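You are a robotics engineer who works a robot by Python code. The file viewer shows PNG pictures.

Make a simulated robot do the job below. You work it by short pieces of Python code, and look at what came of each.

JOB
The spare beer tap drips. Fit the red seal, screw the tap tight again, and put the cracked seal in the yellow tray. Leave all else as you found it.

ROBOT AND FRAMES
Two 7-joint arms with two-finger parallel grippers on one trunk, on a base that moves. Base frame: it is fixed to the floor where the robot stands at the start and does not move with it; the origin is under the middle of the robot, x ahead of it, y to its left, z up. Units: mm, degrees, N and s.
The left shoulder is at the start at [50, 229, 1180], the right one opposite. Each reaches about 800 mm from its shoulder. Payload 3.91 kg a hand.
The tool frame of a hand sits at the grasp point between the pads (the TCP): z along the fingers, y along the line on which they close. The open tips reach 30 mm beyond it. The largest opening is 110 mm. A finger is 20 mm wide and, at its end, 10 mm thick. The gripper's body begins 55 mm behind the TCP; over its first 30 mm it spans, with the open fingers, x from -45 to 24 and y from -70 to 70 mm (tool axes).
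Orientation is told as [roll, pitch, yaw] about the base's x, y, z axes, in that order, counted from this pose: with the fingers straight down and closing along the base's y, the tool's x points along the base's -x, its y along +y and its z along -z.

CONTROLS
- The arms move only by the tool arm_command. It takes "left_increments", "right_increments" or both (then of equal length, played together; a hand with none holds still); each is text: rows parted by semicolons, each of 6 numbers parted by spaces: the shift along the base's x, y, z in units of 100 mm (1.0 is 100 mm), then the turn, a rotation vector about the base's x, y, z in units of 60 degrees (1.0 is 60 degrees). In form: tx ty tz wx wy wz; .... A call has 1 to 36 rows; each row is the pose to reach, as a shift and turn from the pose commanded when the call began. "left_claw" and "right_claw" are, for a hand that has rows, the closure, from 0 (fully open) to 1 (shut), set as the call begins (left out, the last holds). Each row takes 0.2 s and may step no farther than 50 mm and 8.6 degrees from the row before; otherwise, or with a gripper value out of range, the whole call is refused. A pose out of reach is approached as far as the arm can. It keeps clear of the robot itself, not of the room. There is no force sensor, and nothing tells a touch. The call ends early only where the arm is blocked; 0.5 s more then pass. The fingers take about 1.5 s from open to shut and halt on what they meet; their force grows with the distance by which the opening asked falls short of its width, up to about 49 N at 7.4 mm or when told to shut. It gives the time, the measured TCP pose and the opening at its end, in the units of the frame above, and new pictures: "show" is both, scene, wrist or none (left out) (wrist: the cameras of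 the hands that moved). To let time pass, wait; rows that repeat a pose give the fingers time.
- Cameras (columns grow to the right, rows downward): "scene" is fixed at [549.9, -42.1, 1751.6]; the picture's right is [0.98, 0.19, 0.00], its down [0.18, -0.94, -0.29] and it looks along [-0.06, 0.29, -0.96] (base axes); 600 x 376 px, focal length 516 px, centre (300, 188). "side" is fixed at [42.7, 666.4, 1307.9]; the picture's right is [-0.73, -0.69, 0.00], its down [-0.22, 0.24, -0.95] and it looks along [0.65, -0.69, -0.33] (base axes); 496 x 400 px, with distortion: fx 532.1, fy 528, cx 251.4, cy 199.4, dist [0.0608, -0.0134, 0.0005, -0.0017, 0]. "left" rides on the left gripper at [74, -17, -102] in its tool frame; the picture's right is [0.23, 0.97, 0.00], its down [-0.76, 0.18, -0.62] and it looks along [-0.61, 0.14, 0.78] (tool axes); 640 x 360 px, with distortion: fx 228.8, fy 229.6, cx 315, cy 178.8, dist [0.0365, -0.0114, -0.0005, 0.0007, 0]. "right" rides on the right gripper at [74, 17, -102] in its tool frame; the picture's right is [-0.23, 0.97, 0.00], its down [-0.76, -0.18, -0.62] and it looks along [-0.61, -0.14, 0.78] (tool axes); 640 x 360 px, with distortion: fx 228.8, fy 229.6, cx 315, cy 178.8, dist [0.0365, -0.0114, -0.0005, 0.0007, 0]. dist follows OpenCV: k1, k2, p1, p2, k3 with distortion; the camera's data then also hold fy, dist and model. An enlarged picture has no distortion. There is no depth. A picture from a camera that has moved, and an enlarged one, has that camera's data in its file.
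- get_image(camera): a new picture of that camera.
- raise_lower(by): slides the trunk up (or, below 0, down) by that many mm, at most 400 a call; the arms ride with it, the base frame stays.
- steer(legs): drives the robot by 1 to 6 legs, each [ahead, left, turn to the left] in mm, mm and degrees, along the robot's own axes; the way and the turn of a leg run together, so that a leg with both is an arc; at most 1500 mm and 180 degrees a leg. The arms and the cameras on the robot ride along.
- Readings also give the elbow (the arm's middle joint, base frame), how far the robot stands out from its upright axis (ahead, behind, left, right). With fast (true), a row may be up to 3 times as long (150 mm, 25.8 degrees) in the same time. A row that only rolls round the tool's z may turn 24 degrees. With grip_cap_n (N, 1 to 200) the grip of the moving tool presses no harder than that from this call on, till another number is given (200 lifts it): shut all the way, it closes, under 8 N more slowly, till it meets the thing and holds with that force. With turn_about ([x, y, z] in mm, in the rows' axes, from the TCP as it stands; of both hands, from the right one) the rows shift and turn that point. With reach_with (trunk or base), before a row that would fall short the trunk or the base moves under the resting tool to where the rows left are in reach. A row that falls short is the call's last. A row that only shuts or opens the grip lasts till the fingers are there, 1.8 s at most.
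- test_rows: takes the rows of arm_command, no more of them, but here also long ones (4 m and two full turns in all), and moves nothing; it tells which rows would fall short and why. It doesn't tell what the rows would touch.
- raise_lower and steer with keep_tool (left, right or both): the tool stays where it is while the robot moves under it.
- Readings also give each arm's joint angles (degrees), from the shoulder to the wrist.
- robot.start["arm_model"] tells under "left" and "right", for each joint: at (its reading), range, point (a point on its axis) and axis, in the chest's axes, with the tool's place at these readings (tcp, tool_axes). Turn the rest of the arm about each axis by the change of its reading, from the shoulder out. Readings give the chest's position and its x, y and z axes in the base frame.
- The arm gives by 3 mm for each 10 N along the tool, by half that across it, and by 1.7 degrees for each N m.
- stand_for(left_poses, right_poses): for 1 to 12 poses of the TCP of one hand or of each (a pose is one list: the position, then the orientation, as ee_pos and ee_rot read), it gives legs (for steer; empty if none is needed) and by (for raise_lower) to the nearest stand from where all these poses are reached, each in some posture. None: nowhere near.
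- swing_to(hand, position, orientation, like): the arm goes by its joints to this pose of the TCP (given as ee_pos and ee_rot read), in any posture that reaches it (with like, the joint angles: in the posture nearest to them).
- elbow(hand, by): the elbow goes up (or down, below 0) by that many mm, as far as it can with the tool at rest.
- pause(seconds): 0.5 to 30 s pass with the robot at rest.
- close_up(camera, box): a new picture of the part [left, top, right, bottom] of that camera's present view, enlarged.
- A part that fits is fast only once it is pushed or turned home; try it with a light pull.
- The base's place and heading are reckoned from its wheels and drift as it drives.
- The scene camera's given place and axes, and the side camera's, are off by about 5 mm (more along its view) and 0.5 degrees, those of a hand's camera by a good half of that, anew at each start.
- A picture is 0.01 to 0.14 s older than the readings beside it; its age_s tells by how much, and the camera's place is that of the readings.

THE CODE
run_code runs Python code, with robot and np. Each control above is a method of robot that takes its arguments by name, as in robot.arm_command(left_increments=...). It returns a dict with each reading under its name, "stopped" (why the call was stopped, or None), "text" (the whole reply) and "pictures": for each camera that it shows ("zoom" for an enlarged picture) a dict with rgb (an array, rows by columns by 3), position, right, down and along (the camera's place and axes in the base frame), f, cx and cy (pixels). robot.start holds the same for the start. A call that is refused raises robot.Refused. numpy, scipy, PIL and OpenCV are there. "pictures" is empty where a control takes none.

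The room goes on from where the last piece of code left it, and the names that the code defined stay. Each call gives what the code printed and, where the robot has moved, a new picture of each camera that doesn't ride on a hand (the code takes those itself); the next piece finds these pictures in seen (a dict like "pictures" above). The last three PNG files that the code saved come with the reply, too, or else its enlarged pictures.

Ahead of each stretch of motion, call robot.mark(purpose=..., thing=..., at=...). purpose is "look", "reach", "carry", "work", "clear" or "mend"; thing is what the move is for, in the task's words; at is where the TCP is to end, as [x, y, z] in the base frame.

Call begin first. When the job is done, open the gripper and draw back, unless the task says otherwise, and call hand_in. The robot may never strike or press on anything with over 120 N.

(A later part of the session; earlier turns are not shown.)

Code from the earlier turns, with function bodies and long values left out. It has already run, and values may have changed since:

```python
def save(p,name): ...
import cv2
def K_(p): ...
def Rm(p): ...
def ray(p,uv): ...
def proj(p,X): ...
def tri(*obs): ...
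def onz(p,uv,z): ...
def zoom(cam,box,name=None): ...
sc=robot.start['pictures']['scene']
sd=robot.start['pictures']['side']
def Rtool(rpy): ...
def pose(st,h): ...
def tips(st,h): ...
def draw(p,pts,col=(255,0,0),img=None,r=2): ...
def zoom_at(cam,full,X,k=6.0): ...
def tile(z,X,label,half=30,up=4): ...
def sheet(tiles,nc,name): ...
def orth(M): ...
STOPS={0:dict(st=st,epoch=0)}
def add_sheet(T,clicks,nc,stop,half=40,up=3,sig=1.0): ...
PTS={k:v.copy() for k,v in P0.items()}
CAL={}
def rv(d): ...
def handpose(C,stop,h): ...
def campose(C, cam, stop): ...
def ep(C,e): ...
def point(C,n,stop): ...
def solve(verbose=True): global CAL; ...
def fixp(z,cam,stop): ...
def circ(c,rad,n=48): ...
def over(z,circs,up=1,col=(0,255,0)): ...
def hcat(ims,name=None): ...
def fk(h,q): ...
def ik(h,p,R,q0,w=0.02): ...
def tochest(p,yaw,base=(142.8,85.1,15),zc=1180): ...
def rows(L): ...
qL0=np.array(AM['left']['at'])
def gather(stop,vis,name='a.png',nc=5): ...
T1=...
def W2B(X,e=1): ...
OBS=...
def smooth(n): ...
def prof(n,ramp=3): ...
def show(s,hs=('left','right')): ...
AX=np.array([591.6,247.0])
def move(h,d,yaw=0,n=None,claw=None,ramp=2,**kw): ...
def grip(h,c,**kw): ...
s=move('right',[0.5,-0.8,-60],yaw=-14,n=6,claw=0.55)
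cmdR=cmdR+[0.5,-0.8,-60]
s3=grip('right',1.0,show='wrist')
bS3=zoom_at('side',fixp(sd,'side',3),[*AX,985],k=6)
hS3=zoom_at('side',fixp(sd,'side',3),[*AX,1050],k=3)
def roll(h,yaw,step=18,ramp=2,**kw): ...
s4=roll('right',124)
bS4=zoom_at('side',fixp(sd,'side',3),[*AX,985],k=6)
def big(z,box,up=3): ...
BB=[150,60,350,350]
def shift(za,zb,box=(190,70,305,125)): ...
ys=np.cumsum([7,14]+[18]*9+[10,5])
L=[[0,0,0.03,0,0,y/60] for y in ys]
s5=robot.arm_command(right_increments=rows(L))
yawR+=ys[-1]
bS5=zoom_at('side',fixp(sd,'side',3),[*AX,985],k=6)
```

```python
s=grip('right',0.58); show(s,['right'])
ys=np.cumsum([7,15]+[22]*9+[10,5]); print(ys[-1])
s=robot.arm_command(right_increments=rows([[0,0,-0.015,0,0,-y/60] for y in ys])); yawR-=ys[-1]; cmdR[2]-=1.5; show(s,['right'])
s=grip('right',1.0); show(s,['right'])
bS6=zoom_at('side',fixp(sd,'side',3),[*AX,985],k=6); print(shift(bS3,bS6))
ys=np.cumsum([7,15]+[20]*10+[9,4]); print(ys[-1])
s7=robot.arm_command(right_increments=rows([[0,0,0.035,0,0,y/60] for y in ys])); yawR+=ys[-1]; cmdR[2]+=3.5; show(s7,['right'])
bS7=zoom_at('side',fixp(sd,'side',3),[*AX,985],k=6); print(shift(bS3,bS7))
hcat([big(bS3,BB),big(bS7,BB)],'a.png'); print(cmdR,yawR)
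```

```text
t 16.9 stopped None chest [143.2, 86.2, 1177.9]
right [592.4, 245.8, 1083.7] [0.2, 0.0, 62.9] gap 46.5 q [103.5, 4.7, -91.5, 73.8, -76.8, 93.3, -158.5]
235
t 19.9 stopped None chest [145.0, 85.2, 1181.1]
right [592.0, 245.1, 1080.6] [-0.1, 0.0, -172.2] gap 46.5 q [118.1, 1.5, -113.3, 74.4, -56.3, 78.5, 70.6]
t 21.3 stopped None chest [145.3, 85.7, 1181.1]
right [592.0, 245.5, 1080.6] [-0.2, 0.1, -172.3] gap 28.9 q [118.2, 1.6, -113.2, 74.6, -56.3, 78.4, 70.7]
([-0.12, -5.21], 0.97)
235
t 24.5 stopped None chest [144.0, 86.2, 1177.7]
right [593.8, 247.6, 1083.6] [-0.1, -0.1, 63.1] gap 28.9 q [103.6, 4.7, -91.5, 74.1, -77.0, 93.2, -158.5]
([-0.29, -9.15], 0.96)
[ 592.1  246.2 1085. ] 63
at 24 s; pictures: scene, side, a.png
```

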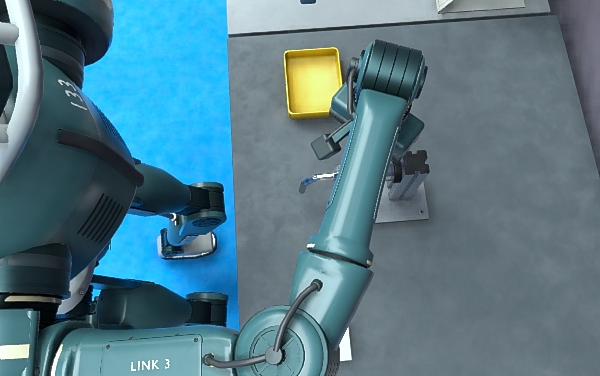

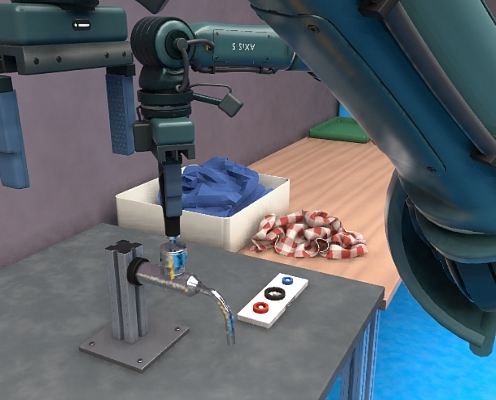

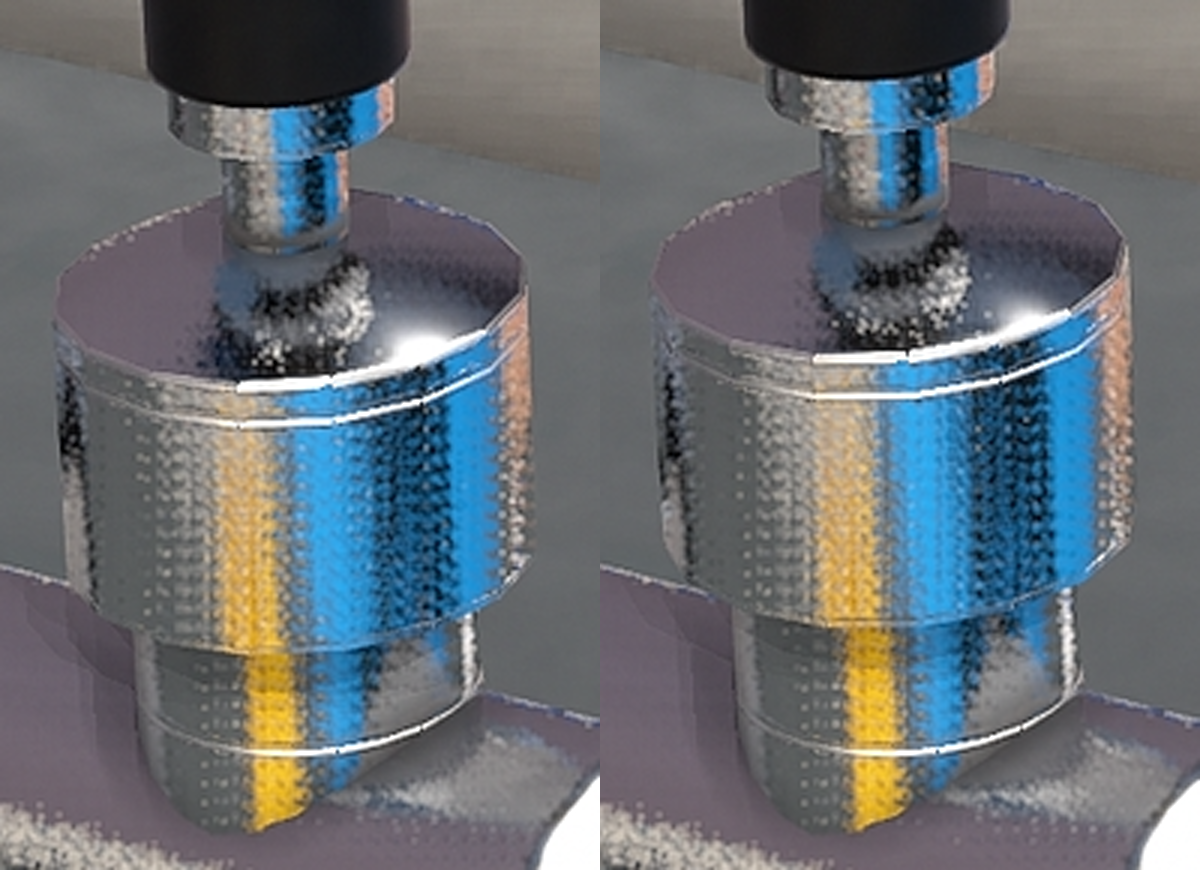

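```python
s=grip('right',0.58); show(s,['right'])
ys=np.cumsum([7,15]+[23.5]*12+[11,5]); print(ys[-1])
s=robot.arm_command(right_increments=rows([[0,0,-0.025,0,0,-y/60] for y in ys])); yawR-=ys[-1]; cmdR[2]-=2.5; show(s,['right'])
s=grip('right',1.0); show(s,['right'])
bS8=zoom_at('side',fixp(sd,'side',3),[*AX,985],k=6); print(shift(bS3,bS8))
ys=np.cumsum([7,15]+[20]*7+[12,6]); print(ys[-1])
s9=robot.arm_command(right_increments=rows([[0,0,0.04,0,0,y/60] for y in ys])); yawR+=ys[-1]; cmdR[2]+=4; show(s9,['right'])
bS9=zoom_at('side',fixp(sd,'side',3),[*AX,985],k=6); print(shift(bS3,bS9))
hcat([big(bS3,BB),big(bS9,BB)],'a.png'); print(cmdR,yawR)
```

```text
t 25.1 stopped None chest [143.6, 85.8, 1177.8]
right [593.1, 245.0, 1085.5] [-0.2, -0.1, 63.1] gap 45.6 q [103.8, 4.8, -91.4, 74.2, -76.8, 93.4, -158.6]
320.0
t 28.7 stopped None chest [143.8, 85.1, 1179.0]
right [593.1, 245.2, 1083.2] [-0.2, -0.1, 102.7] gap 45.6 q [126.4, -2.9, -125.3, 74.3, -42.4, 71.7, 149.3]
t 29.5 stopped None chest [143.9, 85.2, 1179.0]
right [593.3, 246.0, 1083.3] [-0.2, -0.1, 102.8] gap 28.3 q [126.4, -2.9, -125.3, 74.2, -42.5, 71.7, 149.2]
([-0.23, -9.03], 0.96)
180
t 32.1 stopped None chest [144.2, 86.8, 1180.7]
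right [592.9, 246.5, 1084.5] [-0.1, 0.0, -77.0] gap 28.2 q [110.6, 3.8, -101.7, 73.8, -67.3, 86.5, -20.9]
([-0.49, -12.22], 0.96)
[ 592.1  246.2 1086.5] -77.0
at 32 s; pictures: scene, side, a.png
```

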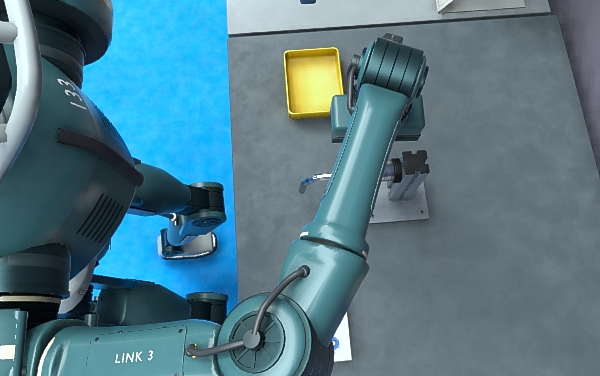

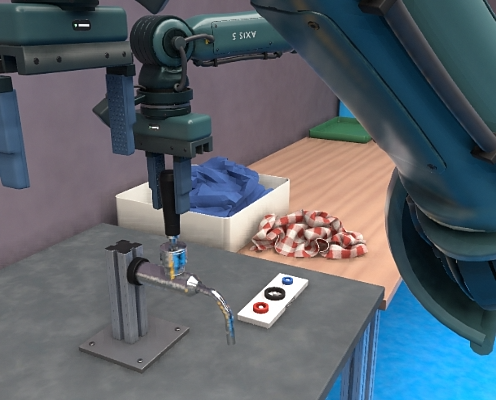

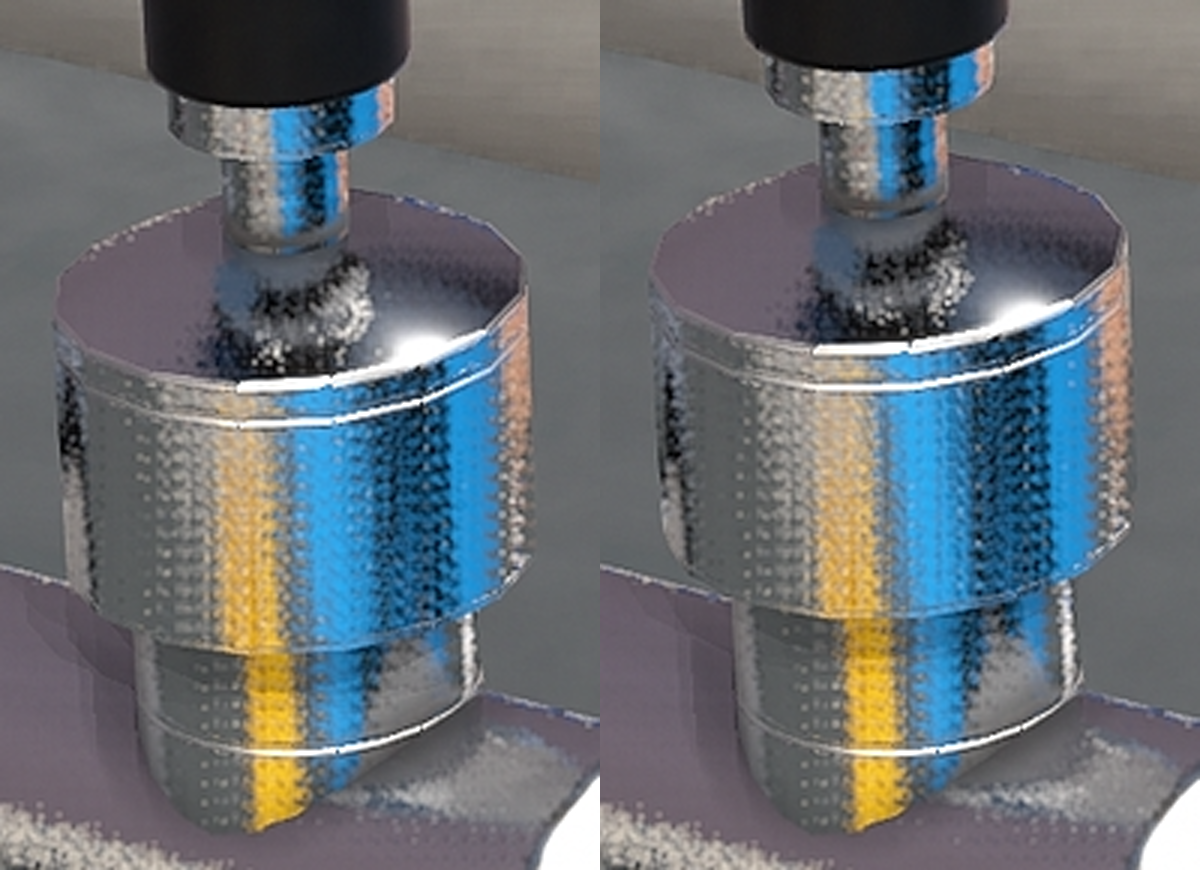

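```python
ys=np.cumsum([7,15]+[20]*5+[14,8]); print(ys[-1])
s10=robot.arm_command(right_increments=rows([[0,0,0.01,0,0,y/60] for y in ys])); yawR+=ys[-1]; cmdR[2]+=1; show(s10,['right'])
bS10=zoom_at('side',fixp(sd,'side',3),[*AX,985],k=6); print(shift(bS3,bS10))
hcat([big(bS3,BB),big(bS10,BB)],'a.png'); print(cmdR,yawR)
```

```text
144
t 34.3 stopped None chest [145.0, 84.2, 1182.0]
right [592.9, 245.4, 1083.0] [-0.1, 0.2, 67.1] gap 28.2 q [102.5, 4.7, -90.0, 74.1, -78.4, 94.5, -162.1]
([-0.7, -14.41], 0.96)
[ 592.1  246.2 1087.5] 67.0
at 34 s; pictures: scene, side, a.png
```

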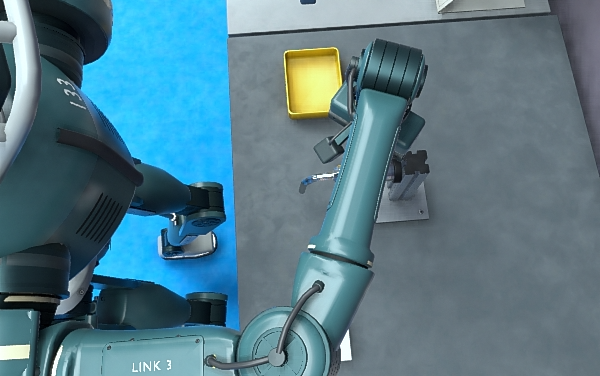

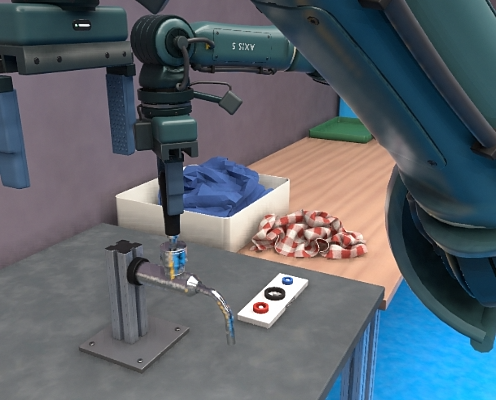

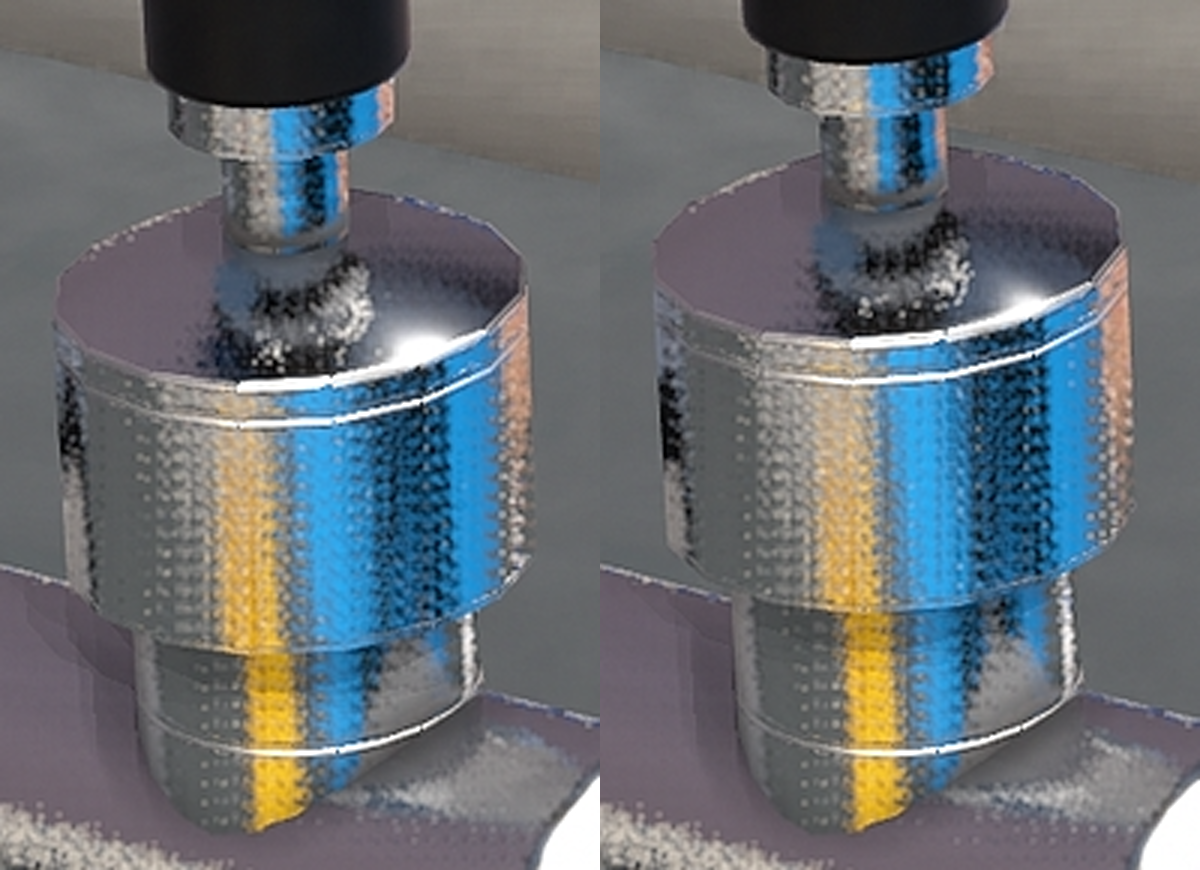

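```python
def stroke(sign,amt,zback,zturn):
    global yawR
    s=grip('right',0.6)
    def seq(a,step):
        n=int(np.ceil(a/step))+2; return a*prof(n,2)
    ys=seq(amt,23.5); s=robot.arm_command(right_increments=rows([[0,0,zback/100,0,0,-sign*y/60] for y in [min(ys[0],8)]+list(ys[1:])])); yawR-=sign*amt; cmdR[2]+=zback; show(s,['right'])
    s=grip('right',1.0); show(s,['right'])
    ys=seq(amt,20); s=robot.arm_command(right_increments=rows([[0,0,zturn/100,0,0,sign*y/60] for y in ys])); yawR+=sign*amt; cmdR[2]+=zturn; show(s,['right'])
    return s
print(324*np.diff(np.r_[0,prof(16,2)]))
s11=stroke(1,324,-3.5,4.5)
bS11=zoom_at('side',fixp(sd,'side',3),[*AX,985],k=6); print(shift(bS3,bS11))
hcat([big(bS3,BB),big(bS11,BB)],'a.png'); print(cmdR,yawR)
```

```text
[ 7.7 15.4 23.1 23.1 23.1 23.1 23.1 23.1 23.1 23.1 23.1 23.1 23.1 23.1
 15.4  7.7]
t 38.5 stopped None chest [143.2, 85.7, 1178.5]
right [593.2, 245.0, 1084.2] [-0.1, -0.1, 102.6] gap 44.0 q [125.5, -2.3, -124.0, 74.3, -44.0, 72.4, 150.3]
t 39.3 stopped None chest [143.4, 85.7, 1178.5]
right [593.4, 245.8, 1083.5] [-0.2, -0.1, 102.6] gap 28.2 q [125.5, -2.3, -124.0, 74.2, -44.0, 72.5, 150.2]
t 44.1 stopped None chest [143.7, 84.6, 1180.8]
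right [591.8, 246.0, 1087.7] [0.3, -0.1, 66.7] gap 28.1 q [102.7, 4.7, -89.8, 73.8, -77.9, 94.6, -162.1]
([-0.92, -28.59], 0.94)
[ 592.1  246.2 1088.5] 67.0
at 44 s; pictures: scene, side, a.png
```

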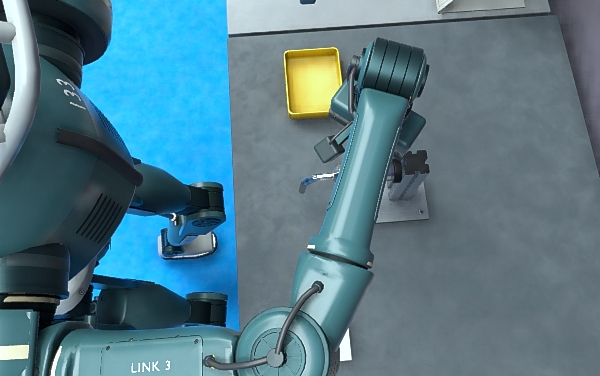

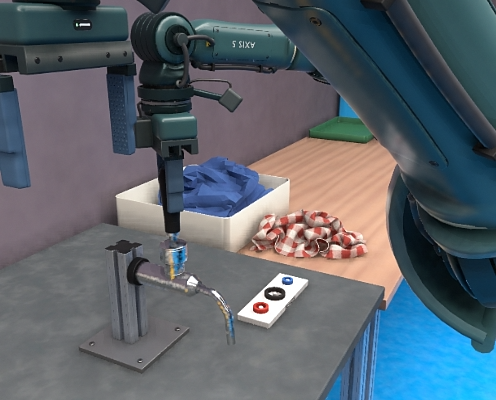

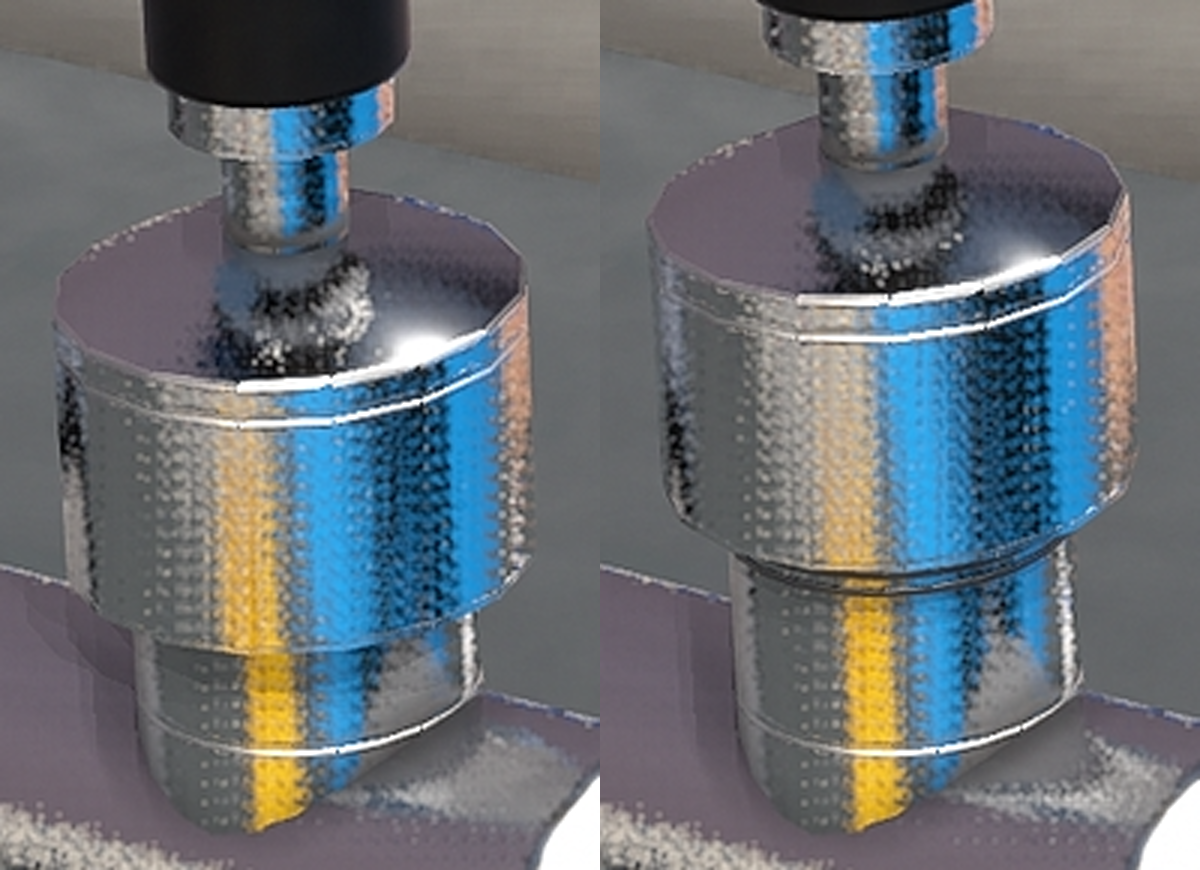

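```python
REF=dict(cmd=cmdR.copy(),yaw=yawR,st=s11,img=bS11,wr=zoom('right',[260,70,380,220]))
robot.mark(purpose='carry',thing='lift the tap bonnet off',at=[592,246,1148])
s12=move('right',[0,0,60],n=8,ramp=3,show='wrist'); cmdR[2]+=60; show(s12,['right'])
STOPS[12]=dict(st=s12,epoch=1)
bS12=zoom_at('side',fixp(sd,'side',3),[*AX,985],k=6); bS12b=zoom_at('side',fixp(sd,'side',3),[*AX,1040],k=6)
hcat([big(bS12,[100,60,400,350],2),big(bS12b,[100,60,400,350],2)],'a.png')
nR12=zoom_at('right',fixp(s12['pictures']['right'],'right',12),[*AX,1000],k=6); 
fullL=robot.get_image(camera='left')['pictures']['left']; nL12=zoom_at('left',fixp(fullL,'left',12),[*AX,990],k=6)
hcat([nR12['rgb'].astype(np.uint8),nL12['rgb'].astype(np.uint8)],'b.png')
```

```text
t 46.2 stopped None chest [143.7, 84.6, 1180.8]
right [591.9, 245.2, 1148.8] [0.3, -0.1, 66.7] gap 28.1 q [107.9, 3.2, -86.2, 68.8, -74.6, 100.6, -164.1]
at 46 s; pictures: scene, side, a.png, b.png
```

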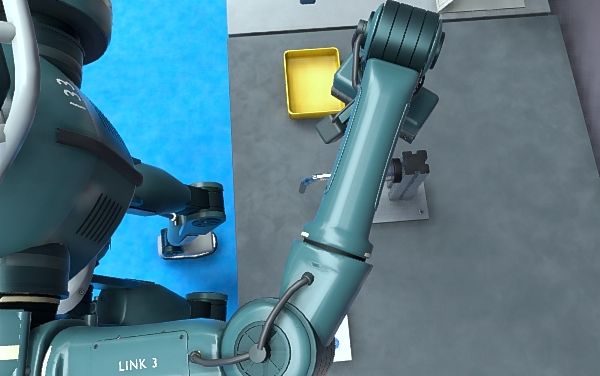

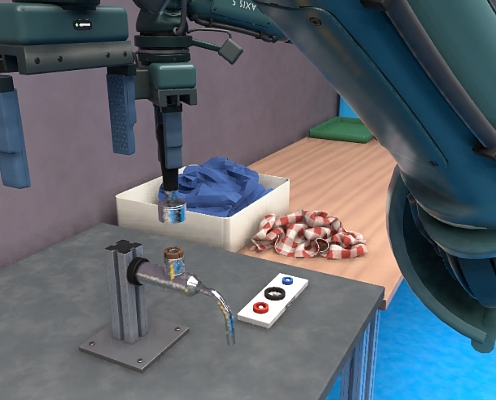

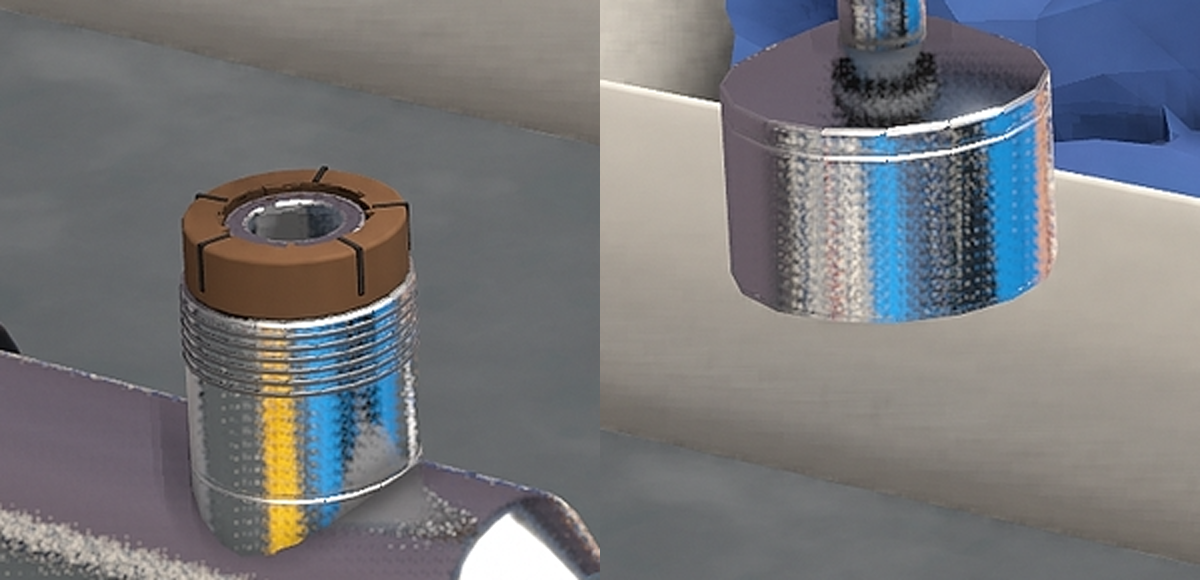

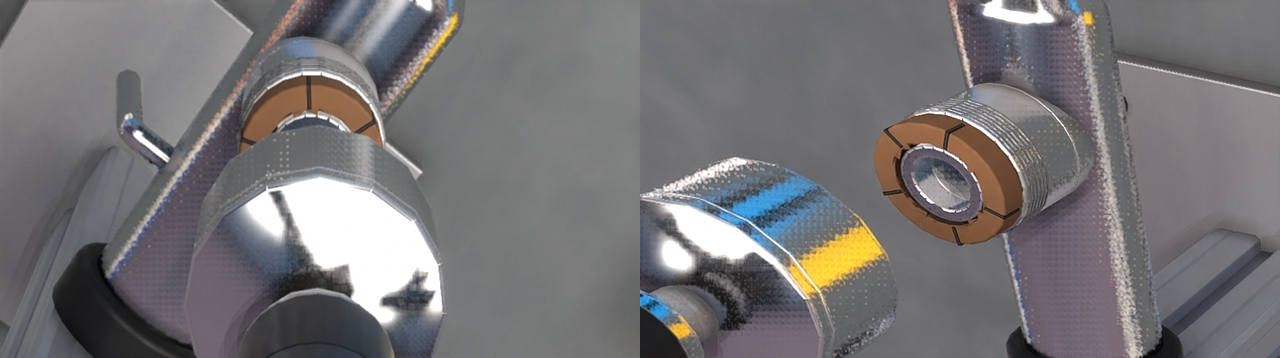

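```python
d=np.array([-2,-370,0.]); n=18
L=[np.r_[d*k/100,0,0,-38*k/60] for k in prof(n,4)]
t=robot.test_rows(right_increments=rows(L))['text']; print(t)
if 'every row' in t:
    robot.mark(purpose='carry',thing='hold the tap bonnet aside',at=list(cmdR+d))
    s13=robot.arm_command(right_increments=rows(L)); cmdR=cmdR+d; yawR-=38; show(s13)
    STOPS[13]=dict(st=s13,epoch=1)
    nC=zoom_at('scene',fixp(sc,'scene',13),[*AX,985]); nS=zoom_at('side',fixp(sd,'side',13),[*AX,985])
    fullL=robot.get_image(camera='left')['pictures']['left']; nL=zoom_at('left',fixp(fullL,'left',13),[*AX,990],k=6)
    AX=np.array([592.0,246.2])
    cs=[(np.r_[AX,zz],rr) for zz,rr in [(989.5,13),(989.5,7.8),(981.5,13)]]
    def crop(z,cam,stop,X,cs,half=90,up=3):
        zf=fixp(z,cam,stop); im=over(zf,cs,up); c=np.round((proj(zf,X)+.5)*up).astype(int); H=int(half*up)
        im=np.pad(im,((H,H),(H,H),(0,0))); return im[c[1]:c[1]+2*H,c[0]:c[0]+2*H]
    hcat([crop(nC,'scene',13,[*AX,986],cs),crop(nS,'side',13,[*AX,986],cs),crop(nL,'left',13,[*AX,986],cs)],'a.png')
```

```text
every row is in reach
t 50.1 stopped None chest [143.6, 84.5, 1180.5]
left [461.7, 443.7, 1209.6] [0.0, 0.0, 14.8] gap 110.1 q [-25.0, 134.1, 44.8, 102.0, 130.5, -91.4, 39.0]
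right [588.1, -123.9, 1148.6] [0.0, 0.0, 28.7] gap 28.1 q [111.6, 68.5, -85.0, 112.2, -72.4, 109.9, -146.6]
at 50 s; pictures: scene, side, a.png
```

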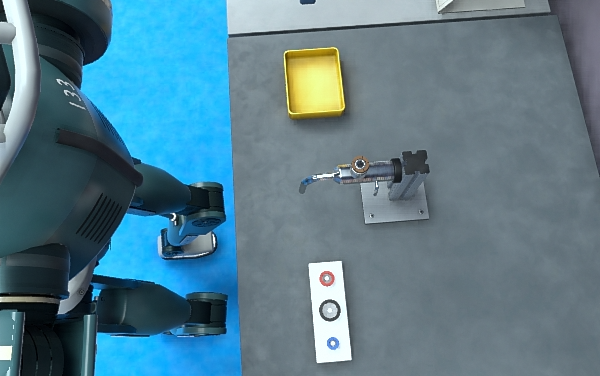

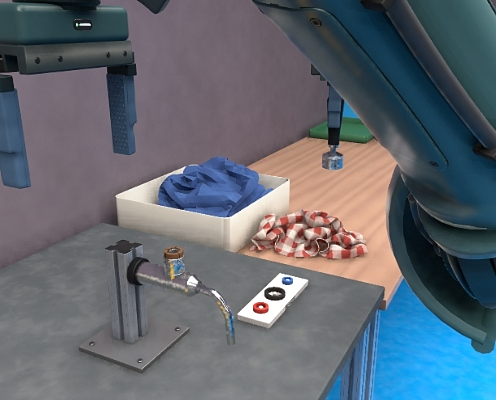

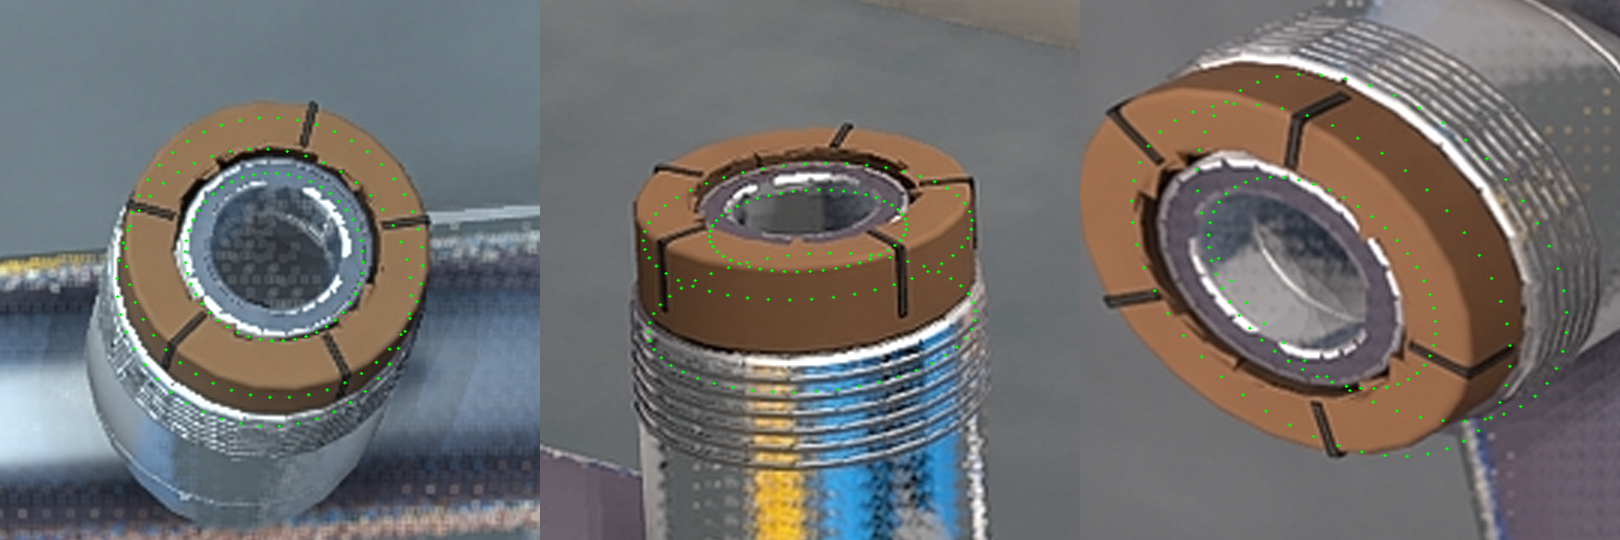

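```python
def uncrop(z,cam,stop,X,click,half=90,up=3):
    zf=fixp(z,cam,stop); c=np.round((proj(zf,X)+.5)*up).astype(int); return (np.array(click)+c-int(half*up)+.5)/up-.5
PTS['spig']=np.array([592,244,992.])
new=[(cam,13,z,uncrop(z,cam,13,[*AX,986],c),'spig',1.0) for cam,z,c in [('scene',nC,(274,247)),('side',nS,(264,202)),('left',nL,(200,268))]]
OBS+=new
# did the resting left hand really move?
for i in (8,10):
    cam,n,z,o=T1[i]; z2_=zoom_at('side',fixp(sd,'side',1),point(CAL,n,1)); 
    off=np.array([z2_['cx']-z['cx'],z2_['cy']-z['cy']]); print(n,off,shift(z,z2_,box=(int(o[0])+20,int(o[1])-20,int(o[0])+100,int(o[1])+50)))
solve(); print(point(CAL,'spig',13))
```

```text
('F', 'left', -1, -1) [-17.3  11.9] ([-20.08, 11.17], 1.0)
('F', 'left', 1, 1) [-0.2 23.3] ([-3.03, 22.15], 0.99)
rms 0.3770709129435631 worst [('right', 0, ('F', 'right', -1, 1), [-0.1, -1.2]), ('right', 1, 'htop', [-0.5, 1.2]), ('right', 2, ('F', 'right', -1, -1), [0.5, 1.1]), ('left', 1, 'ctop', [-0.5, 1.0])]
('c', 'scene') [1.82, -2.15, -2.48, 0.12, -0.01, 0.01]
('c', 'side') [0.12, 1.04, 4.71, 0.14, 0.09, 0.23]
('c', 'left') [0.61, 0.42, -1.28, 0.14, -0.3, 0.1]
('c', 'right') [-0.36, 0.99, -3.03, -0.33, 0.29, 0.2]
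fing [-0.3, 0.69, 0.26]
('h', 0, 'left') [0.01, -0.01, -0.39, -0.02, 0.01, -0.02]
('h', 0, 'right') [-0.07, -0.02, 0.08, 0.01, -0.01, 0.01]
('h', 1, 'left') [-0.19, -0.48, 0.16, -0.05, 0.03, -0.02]
('h', 1, 'right') [0.12, -0.19, 0.23, 0.03, 0.04, -0.07]
('h', 2, 'right') [-0.3, 0.16, -0.05, 0.01, -0.04, 0.02]
('h', 13, 'left') [0.38, 0.5, -0.02, 0.06, -0.04, 0.08]
('e', 1) [-0.0, 1.57, -0.77, -0.1, -0.03, -0.08]
('p', 'b1') [636.99, 209.53, 831.16]
('p', 'b2') [725.41, 234.47, 830.81]
('p', 'b3') [612.16, 297.83, 830.93]
('p', 'b4') [700.52, 322.55, 830.81]
('p', 'ctop') [591.93, 244.21, 995.7]
('p', 'htop') [591.98, 244.29, 1105.72]
('p', 'pinB') [605.62, -25.71, 839.18]
('p', 'pinK') [590.85, 26.95, 838.98]
('p', 'pinR') [576.06, 79.65, 839.25]
('p', 'spig') [591.7, 244.36, 992.89]
[591.7 246.1 992.1]
at 50 s; pictures: 150_zoom.png, 151_zoom.png
```

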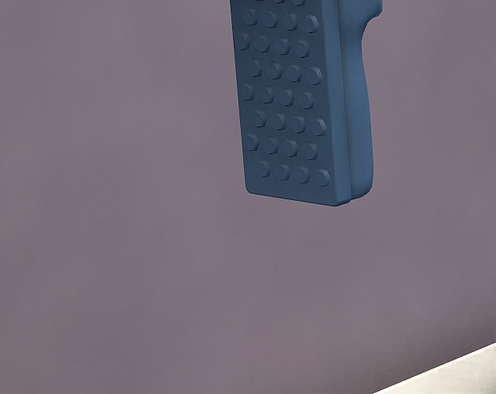

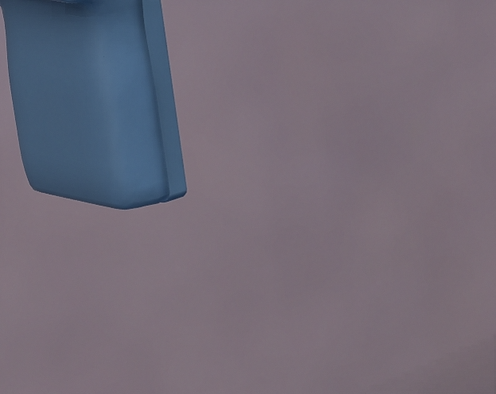

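```python
SP=point(CAL,'spig',13)
p,R=tochest([SP[0],SP[1],1085],15,base=(144,85,15)); qt,e=ik('left',p,R,np.array([118,15,-109,84,118,-83,62.])); print(qt,e)
Rb=rv([0,0,15]); 
for s_ in np.linspace(0,1,11):
    pp,RR,pts=fk('left',qL0+(qt-qL0)*s_); print(round(s_,1),Rb@pp+[144,85,1180],'tilt',round(np.degrees(np.arccos(-RR[2,2]))),'elbow',Rb@pts[3]+[144,85,1180])
```

```text
[ 117.1   16.1 -109.9   85.8  117.   -81.2   63. ] 0.0007850365421359564
0.0 [ 462.5  444.8 1209.4] tilt 0 elbow [ 182.6  552.6 1378.8]
0.1 [ 431.8  528.1 1215.2] tilt 9 elbow [ 114.6  580.  1347.7]
0.2 [ 405.2  582.  1190.9] tilt 20 elbow [  70.5  601.2 1294.2]
0.3 [ 402.1  600.7 1147.1] tilt 30 elbow [  58.5  616.5 1230.4]
0.4 [ 427.9  582.8 1102.8] tilt 40 elbow [  80.1  625.1 1171. ]
0.5 [ 473.1  532.1 1073.7] tilt 47 elbow [ 130.1  625.7 1129.7]
0.6 [ 520.   458.2 1064.7] tilt 49 elbow [ 197.3  616.2 1116. ]
0.7 [ 553.9  375.9 1068.9] tilt 45 elbow [ 267.9  595.  1133.2]
0.8 [ 571.1  303.1 1075. ] tilt 35 elbow [ 328.1  560.9 1177.9]
0.9 [ 579.7  256.5 1077.6] tilt 20 elbow [ 367.   513.9 1241.5]
1.0 [ 591.7  246.1 1085. ] tilt 0 elbow [ 379.   455.5 1311.8]
at 50 s; pictures: none, as the robot has not moved
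```

```python
robot.mark(purpose='reach',thing='cracked seal',at=[SP[0],SP[1],1016])
s14=robot.swing_to(hand='left',position=[float(SP[0]),float(SP[1]),1100],orientation=[0,0,15],like=[118,15,-109,84,118,-83,62]); show(s14); print(s14['left_elbow'])
cmdL=np.array([SP[0],SP[1],1100.]); yawL=15
STOPS[14]=dict(st=s14,epoch=1)
fullL=robot.get_image(camera='left')['pictures']['left']; save(fullL,'a.png')
```

```text
Traceback (most recent call last):
  File "code29", line 3, in <module>
    s14=robot.swing_to(hand='left',position=[float(SP[0]),float(SP[1]),1100],orientation=[0,0,15],like=[118,15,-109,84,118,-83,62]); show(s14); print(s14['left_elbow'])
Refused: it found no way there; nothing moved
at 50 s; pictures: scene, side
```

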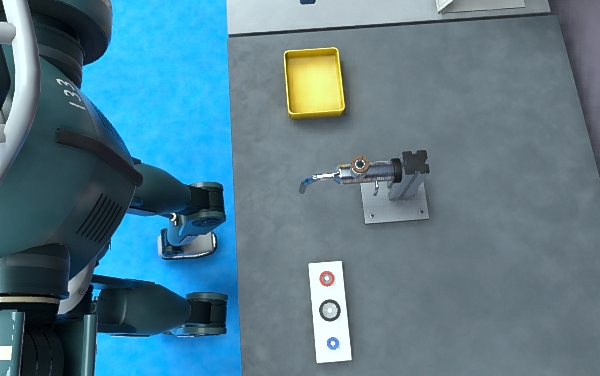

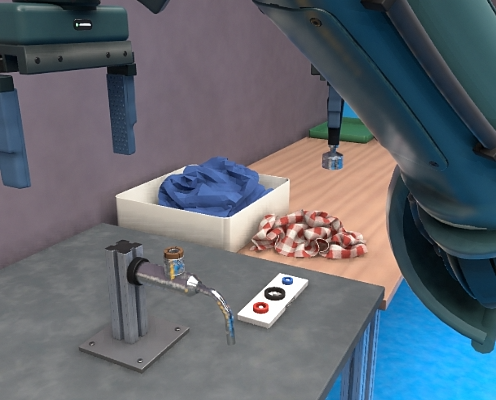

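```python
def swing_eval(q0,q1,h='left'):
    P=[fk(h,q0+(q1-q0)*s_) for s_ in np.linspace(0,1,31)]; path=np.array([p_[0] for p_ in P]); a=path[0]; b=path[-1]; u=(b-a)/np.linalg.norm(b-a)
    dev=np.linalg.norm(path-a-np.outer(np.clip((path-a)@u,0,np.linalg.norm(b-a)),u),axis=1).max()
    return round(dev),round(min(a[2],b[2])-path[:,2].min()),round(max(np.degrees(np.arccos(-p_[1][2,2])) for p_ in P))
for zt_ in (1100,1140,1180):
  for seed in ([105,17,-92,84,105,-94,66],[118,15,-109,84,118,-83,62],[128,10,-124,84,132,-72,56],[138,3,-140,84,150,-64,46]):
    p,R=tochest([SP[0],SP[1],zt_],15,base=(144,85,15)); qt,e=ik('left',p,R,np.array(seed,float)); print(zt_,qt,round(e,1),swing_eval(qL0,qt))
```

```text
1100 [105.9  18.2 -91.9  84.9 104.8 -94.4  67. ] 0.0 (194, 42, 42)
1100 [ 118.2   16.  -109.1   84.9  118.1  -82.9   62.4] 0.0 (180, 27, 49)
1100 [ 128.7   10.9 -124.4   84.9  132.1  -73.3   55.6] 0.0 (167, 15, 57)
1100 [ 138.     2.5 -139.7   84.9  149.7  -65.1   44.9] 0.0 (152, 19, 66)
1140 [109.4  17.2 -89.9  81.6 107.6 -98.4  65.7] 0.0 (191, 61, 44)
1140 [ 121.2   15.5 -107.    81.6  120.8  -87.6   60.8] 0.0 (178, 48, 51)
1140 [ 131.4   10.9 -122.4   81.6  134.4  -78.6   53.9] 0.0 (167, 39, 58)
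1140 [ 140.7    3.1 -138.    81.6  151.3  -71.1   43.6] 0.0 (153, 30, 66)
1180 [ 112.8   15.7  -88.    77.2  109.9 -102.5   64.1] 0.0 (191, 82, 46)
1180 [ 124.    14.5 -105.    77.2  123.1  -92.4   59. ] 0.0 (180, 72, 52)
1180 [ 133.8   10.4 -120.5   77.2  136.5  -84.2   52.2] 0.0 (169, 66, 59)
1180 [ 142.9    3.2 -136.6   77.2  152.7  -77.2   42.3] 0.0 (157, 61, 67)
at 50 s; pictures: none, as the robot has not moved
```

```python
s14=None
for zt_,lk in [(1100,[128.7,10.9,-124.4,84.9,132.1,-73.3,55.6]),(1100,[138.,2.5,-139.7,84.9,149.7,-65.1,44.9]),(1120,[135,7,-131,83,141,-72,50]),(1100,[105.9,18.2,-91.9,84.9,104.8,-94.4,67.])]:
    try:
        s14=robot.swing_to(hand='left',position=[float(SP[0]),float(SP[1]),zt_],orientation=[0,0,15],like=lk); break
    except robot.Refused as e: print(zt_,lk,e)
if s14:
    show(s14); print(s14['left_elbow'])
    cmdL=np.array([SP[0],SP[1],float(zt_)]); yawL=15
    STOPS[14]=dict(st=s14,epoch=1)
    fullL=robot.get_image(camera='left')['pictures']['left']; save(fullL,'a.png')
```

```text
1100 [128.7, 10.9, -124.4, 84.9, 132.1, -73.3, 55.6] it found no way there; nothing moved
1100 [138.0, 2.5, -139.7, 84.9, 149.7, -65.1, 44.9] it found no way there; nothing moved
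1120 [135, 7, -131, 83, 141, -72, 50] it found no way there; nothing moved
1100 [105.9, 18.2, -91.9, 84.9, 104.8, -94.4, 67.0] it found no way there; nothing moved
at 50 s; pictures: scene, side
```

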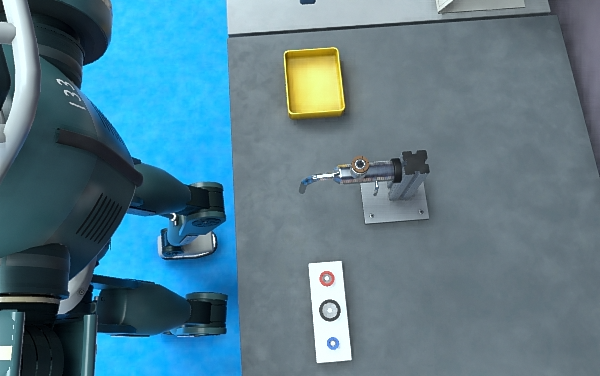

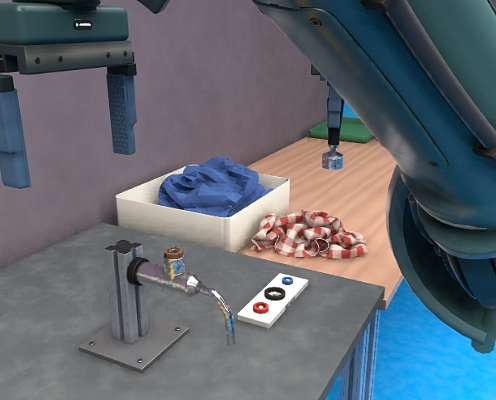

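```python
def swing_eval2(q0,q1,h='left'):
    S=np.linspace(0,1,21); P=[fk(h,q0+(q1-q0)*s_) for s_ in S]; path=np.array([p_[0] for p_ in P]); a=path[0]; b=path[-1]
    return swing_eval(q0,q1,h)+(round(np.linalg.norm(path-a-np.outer(S,b-a),axis=1).max()),)
for tg in ([592,246,1100],[560,320,1100],[530,400,1100],[500,450,1100],[480,520,1100],[463,445,1208],[560,450,1120]):
  for seed in ([90,30,-70,90,90,-105,70],[105,30,-92,90,105,-94,66],[125,25,-120,90,125,-72,56],[140,15,-140,90,150,-64,46]):
    p,R=tochest(tg,15,base=(144,85,15)); qt,e=ik('left',p,R,np.array(seed,float)); print(tg,qt,round(e,1),swing_eval2(qL0,qt))
```

```text
[592, 246, 1100] [  92.2   16.4  -72.9   84.8   90.6 -107.9   68.8] 0.0 (211, 60, 36, 283)
[592, 246, 1100] [105.8  18.2 -91.8  84.8 104.7 -94.5  66.9] 0.0 (194, 42, 42, 264)
[592, 246, 1100] [ 124.8   13.2 -118.7   84.8  126.5  -76.8   58.5] 0.0 (172, 20, 54, 235)
[592, 246, 1100] [ 137.1    3.5 -138.2   84.8  147.7  -65.9   46.1] 0.0 (154, 18, 66, 210)
[560, 320, 1100] [  90.7   30.2  -70.9   95.2   92.4 -109.3   65.6] 0.0 (202, 44, 29, 248)
[560, 320, 1100] [106.3  32.2 -91.9  95.2 104.4 -95.5  63.5] 0.0 (188, 32, 35, 233)
[560, 320, 1100] [ 128.3   26.3 -121.9   95.2  123.5  -76.6   55.1] 0.0 (169, 17, 47, 208)
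[560, 320, 1100] [ 141.8   14.7 -143.    95.2  143.7  -63.8   42.2] 0.0 (151, 23, 60, 185)
[530, 400, 1100] [  89.3   43.8  -68.8  100.8   93.5 -110.4   57.5] 0.0 (202, 32, 23, 219)
[530, 400, 1100] [106.8  46.  -92.1 100.8 103.4 -97.6  55.5] 0.0 (194, 27, 29, 211)
[530, 400, 1100] [ 131.6   39.6 -125.8  100.8  119.6  -79.1   48.3] 0.0 (178, 23, 40, 192)
[530, 400, 1100] [ 144.8   28.  -147.   100.8  135.9  -66.1   37.8] 0.0 (161, 29, 52, 173)
[500, 450, 1100] [  88.3   53.6  -67.4  104.6   94.6 -110.8   51.7] 0.0 (199, 23, 18, 199)
[500, 450, 1100] [107.4  55.6 -92.  104.6 102.7 -99.4  49.9] 0.0 (195, 22, 24, 196)
[500, 450, 1100] [ 134.8   49.4 -128.3  104.6  116.3  -82.2   43.8] 0.0 (183, 26, 35, 183)
[500, 450, 1100] [ 146.8   40.  -147.   104.6  127.7  -71.1   36.7] 0.0 (169, 30, 44, 169)
[480, 520, 1100] [  88.    62.7  -67.1  101.8   93.5 -110.8   39.6] 0.0 (173, 16, 15, 186)
[480, 520, 1100] [ 107.7   64.3  -92.4  101.8  100.4 -101.7   38.4] 0.0 (174, 21, 20, 187)
[480, 520, 1100] [ 136.6   58.9 -130.3  101.8  112.   -87.2   34.2] 0.0 (165, 33, 30, 182)
[480, 520, 1100] [ 147.3   51.9 -147.   101.8  119.9  -78.7   30. ] 0.0 (153, 40, 36, 171)
[463, 445, 1208] [ 114.6   54.6  -80.6  102.   111.8 -115.    53.5] 0.0 (188, 58, 26, 188)
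[463, 445, 1208] [ 117.7   54.8  -84.6  102.   112.9 -113.3   52.8] 0.0 (188, 58, 27, 188)
[463, 445, 1208] [ 145.1   51.  -120.9  102.   124.2  -98.    44.2] 0.0 (180, 66, 36, 181)
[463, 445, 1208] [ 161.9   39.4 -147.   102.   137.3  -85.1   33.1] 0.0 (166, 74, 46, 166)
[560, 450, 1120] [  92.1   43.5  -69.2   88.5   91.  -112.3   45.5] 0.0 (223, 47, 24, 232)
[560, 450, 1120] [ 107.9   45.3  -92.4   88.5  102.4 -100.6   44. ] 0.0 (214, 47, 29, 222)
[560, 450, 1120] [ 129.9   39.6 -125.8   88.4  120.   -84.1   37.7] 0.0 (198, 53, 41, 204)
[560, 450, 1120] [ 141.4   29.6 -147.    88.4  136.   -72.9   28.8] 0.0 (182, 59, 51, 185)
at 50 s; pictures: none, as the robot has not moved
```

```python
s14=None
for tg,lk in [([560,320,1100],[141.8,14.7,-143.,95.2,143.7,-63.8,42.2]),([530,400,1100],[131.6,39.6,-125.8,100.8,119.6,-79.1,48.3]),([530,400,1100],[142,31,-142,100.8,132,-69,40]),([500,450,1100],[134.8,49.4,-128.3,104.6,116.3,-82.2,43.8]),([480,520,1100],[107.7,64.3,-92.4,101.8,100.4,-101.7,38.4])]:
    try:
        s14=robot.swing_to(hand='left',position=tg,orientation=[0,0,15],like=lk); break
    except robot.Refused as e: print(tg,lk,e)
if s14:
    show(s14); print(tg,s14['left_elbow'])
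    cmdL=np.array(tg,float); yawL=15
    STOPS[14]=dict(st=s14,epoch=1)
    fullL=robot.get_image(camera='left')['pictures']['left']; save(fullL,'a.png')
```

```text
[560, 320, 1100] [141.8, 14.7, -143.0, 95.2, 143.7, -63.8, 42.2] it found no way there; nothing moved
t 55.6 stopped None chest [144.0, 86.7, 1179.7]
left [531.2, 399.3, 1100.1] [-0.3, 0.0, 15.0] gap 110.1 q [128.2, 41.4, -120.9, 100.6, 116.9, -81.9, 49.6]
right [588.2, -123.7, 1148.3] [0.0, 0.0, 28.7] gap 28.1 q [114.2, 68.5, -87.9, 112.1, -71.8, 109.1, -146.9]
[530, 400, 1100] [275.7, 553.9, 1322.9]
at 56 s; pictures: scene, side, a.png
```

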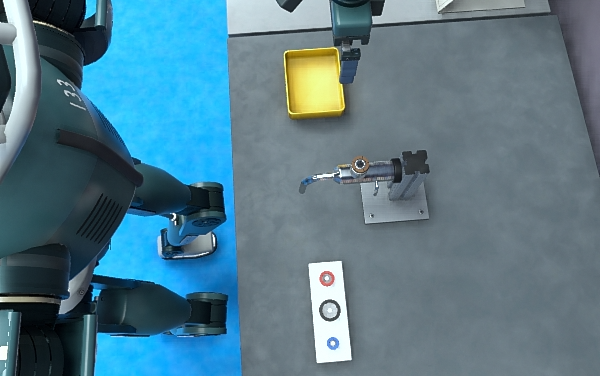

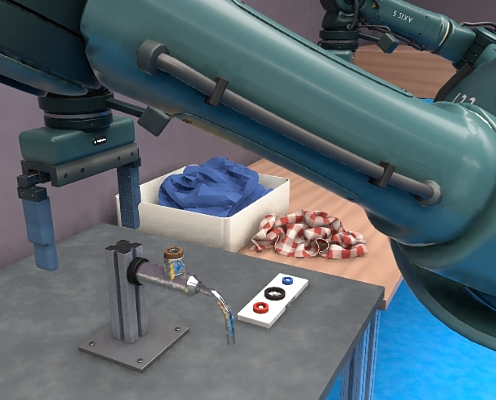

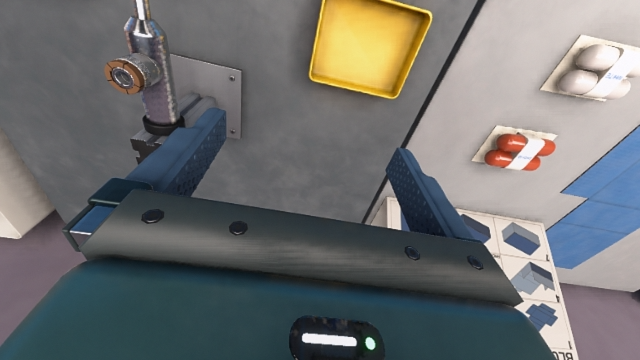

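```python
def path(h,pts,yaws=None,step=28,ramp=3,claw=None,test=False,nmin=0,**kw):
    # smooth path through offsets pts (from the commanded pose), corners rounded
    P=np.vstack([np.zeros(3),np.array(pts,float)])
    for _ in range(3):
        if len(P)>2:
            Q=[P[0]]
            for i in range(len(P)-1):
                a,b=P[i],P[i+1]; ln=np.linalg.norm(b-a); c=min(0.25,18/max(ln,1e-6))
                if i>0: Q.append(a+(b-a)*c)
                if i<len(P)-2: Q.append(b-(b-a)*c)
            P=np.array(Q+[P[-1]])
    cl=np.r_[0,np.cumsum(np.linalg.norm(np.diff(P,axis=0),axis=1))]; yaw=yaws or 0
    n=max(int(max(np.ceil(cl[-1]/step),np.ceil(abs(yaw)/8)))+ramp,nmin)
    L=[np.r_[[np.interp(k*cl[-1],cl,P[:,j])/100 for j in range(3)],0,0,yaw*k/60] for k in prof(n,ramp)]
    a={h+'_increments':rows(L)}
    t=robot.test_rows(**a)['text']
    if test or 'every row' not in t: print(t); return None
    if claw is not None: a[h+'_claw']=claw
    return robot.arm_command(**a,**kw)
tg=np.array([SP[0],SP[1],1034.]); d=tg-cmdL
print(robot.test_rows(left_increments=rows([np.r_[(np.array(p_)-cmdL)/100,0,0,0] for p_ in [tg,[592,246,1015],[592,246,1050],[490,440,1030],[485,445,875],[490,440,1080],[576,81,1080],[576,81,866],[576,81,1040],tg]]))['text'])
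s15=path('left',[d*[1,1,0.4],d],claw=0.64,show='wrist'); cmdL=tg.copy(); show(s15,['left'])
STOPS[15]=dict(st=s15,epoch=1)
fullL=s15['pictures']['left']
zL15=zoom_at('left',fixp(fullL,'left',15),[*AX,998],k=4); zS15=zoom_at('side',fixp(sd,'side',15),[*AX,1000],k=6)
cs=[(np.r_[SP[:2],zz],rr) for zz,rr in [(992.5,13),(992.1,8.1),(985,13)]]
hcat([over(fixp(zL15,'left',15),cs+[(p_,0) for p_ in tips(s15,'left')],1.5),over(fixp(zS15,'side',15),cs+[(p_,0) for p_ in tips(s15,'left')],1.5)],'a.png')
```

```text
every row is in reach
t 58.2 stopped None chest [144.1, 86.7, 1179.9]
left [592.8, 245.2, 1034.6] [0.1, 0.1, 14.9] gap 39.4 q [116.6, 14.1, -118.0, 87.6, 118.1, -72.3, 62.6]
at 58 s; pictures: scene, side, a.png
```

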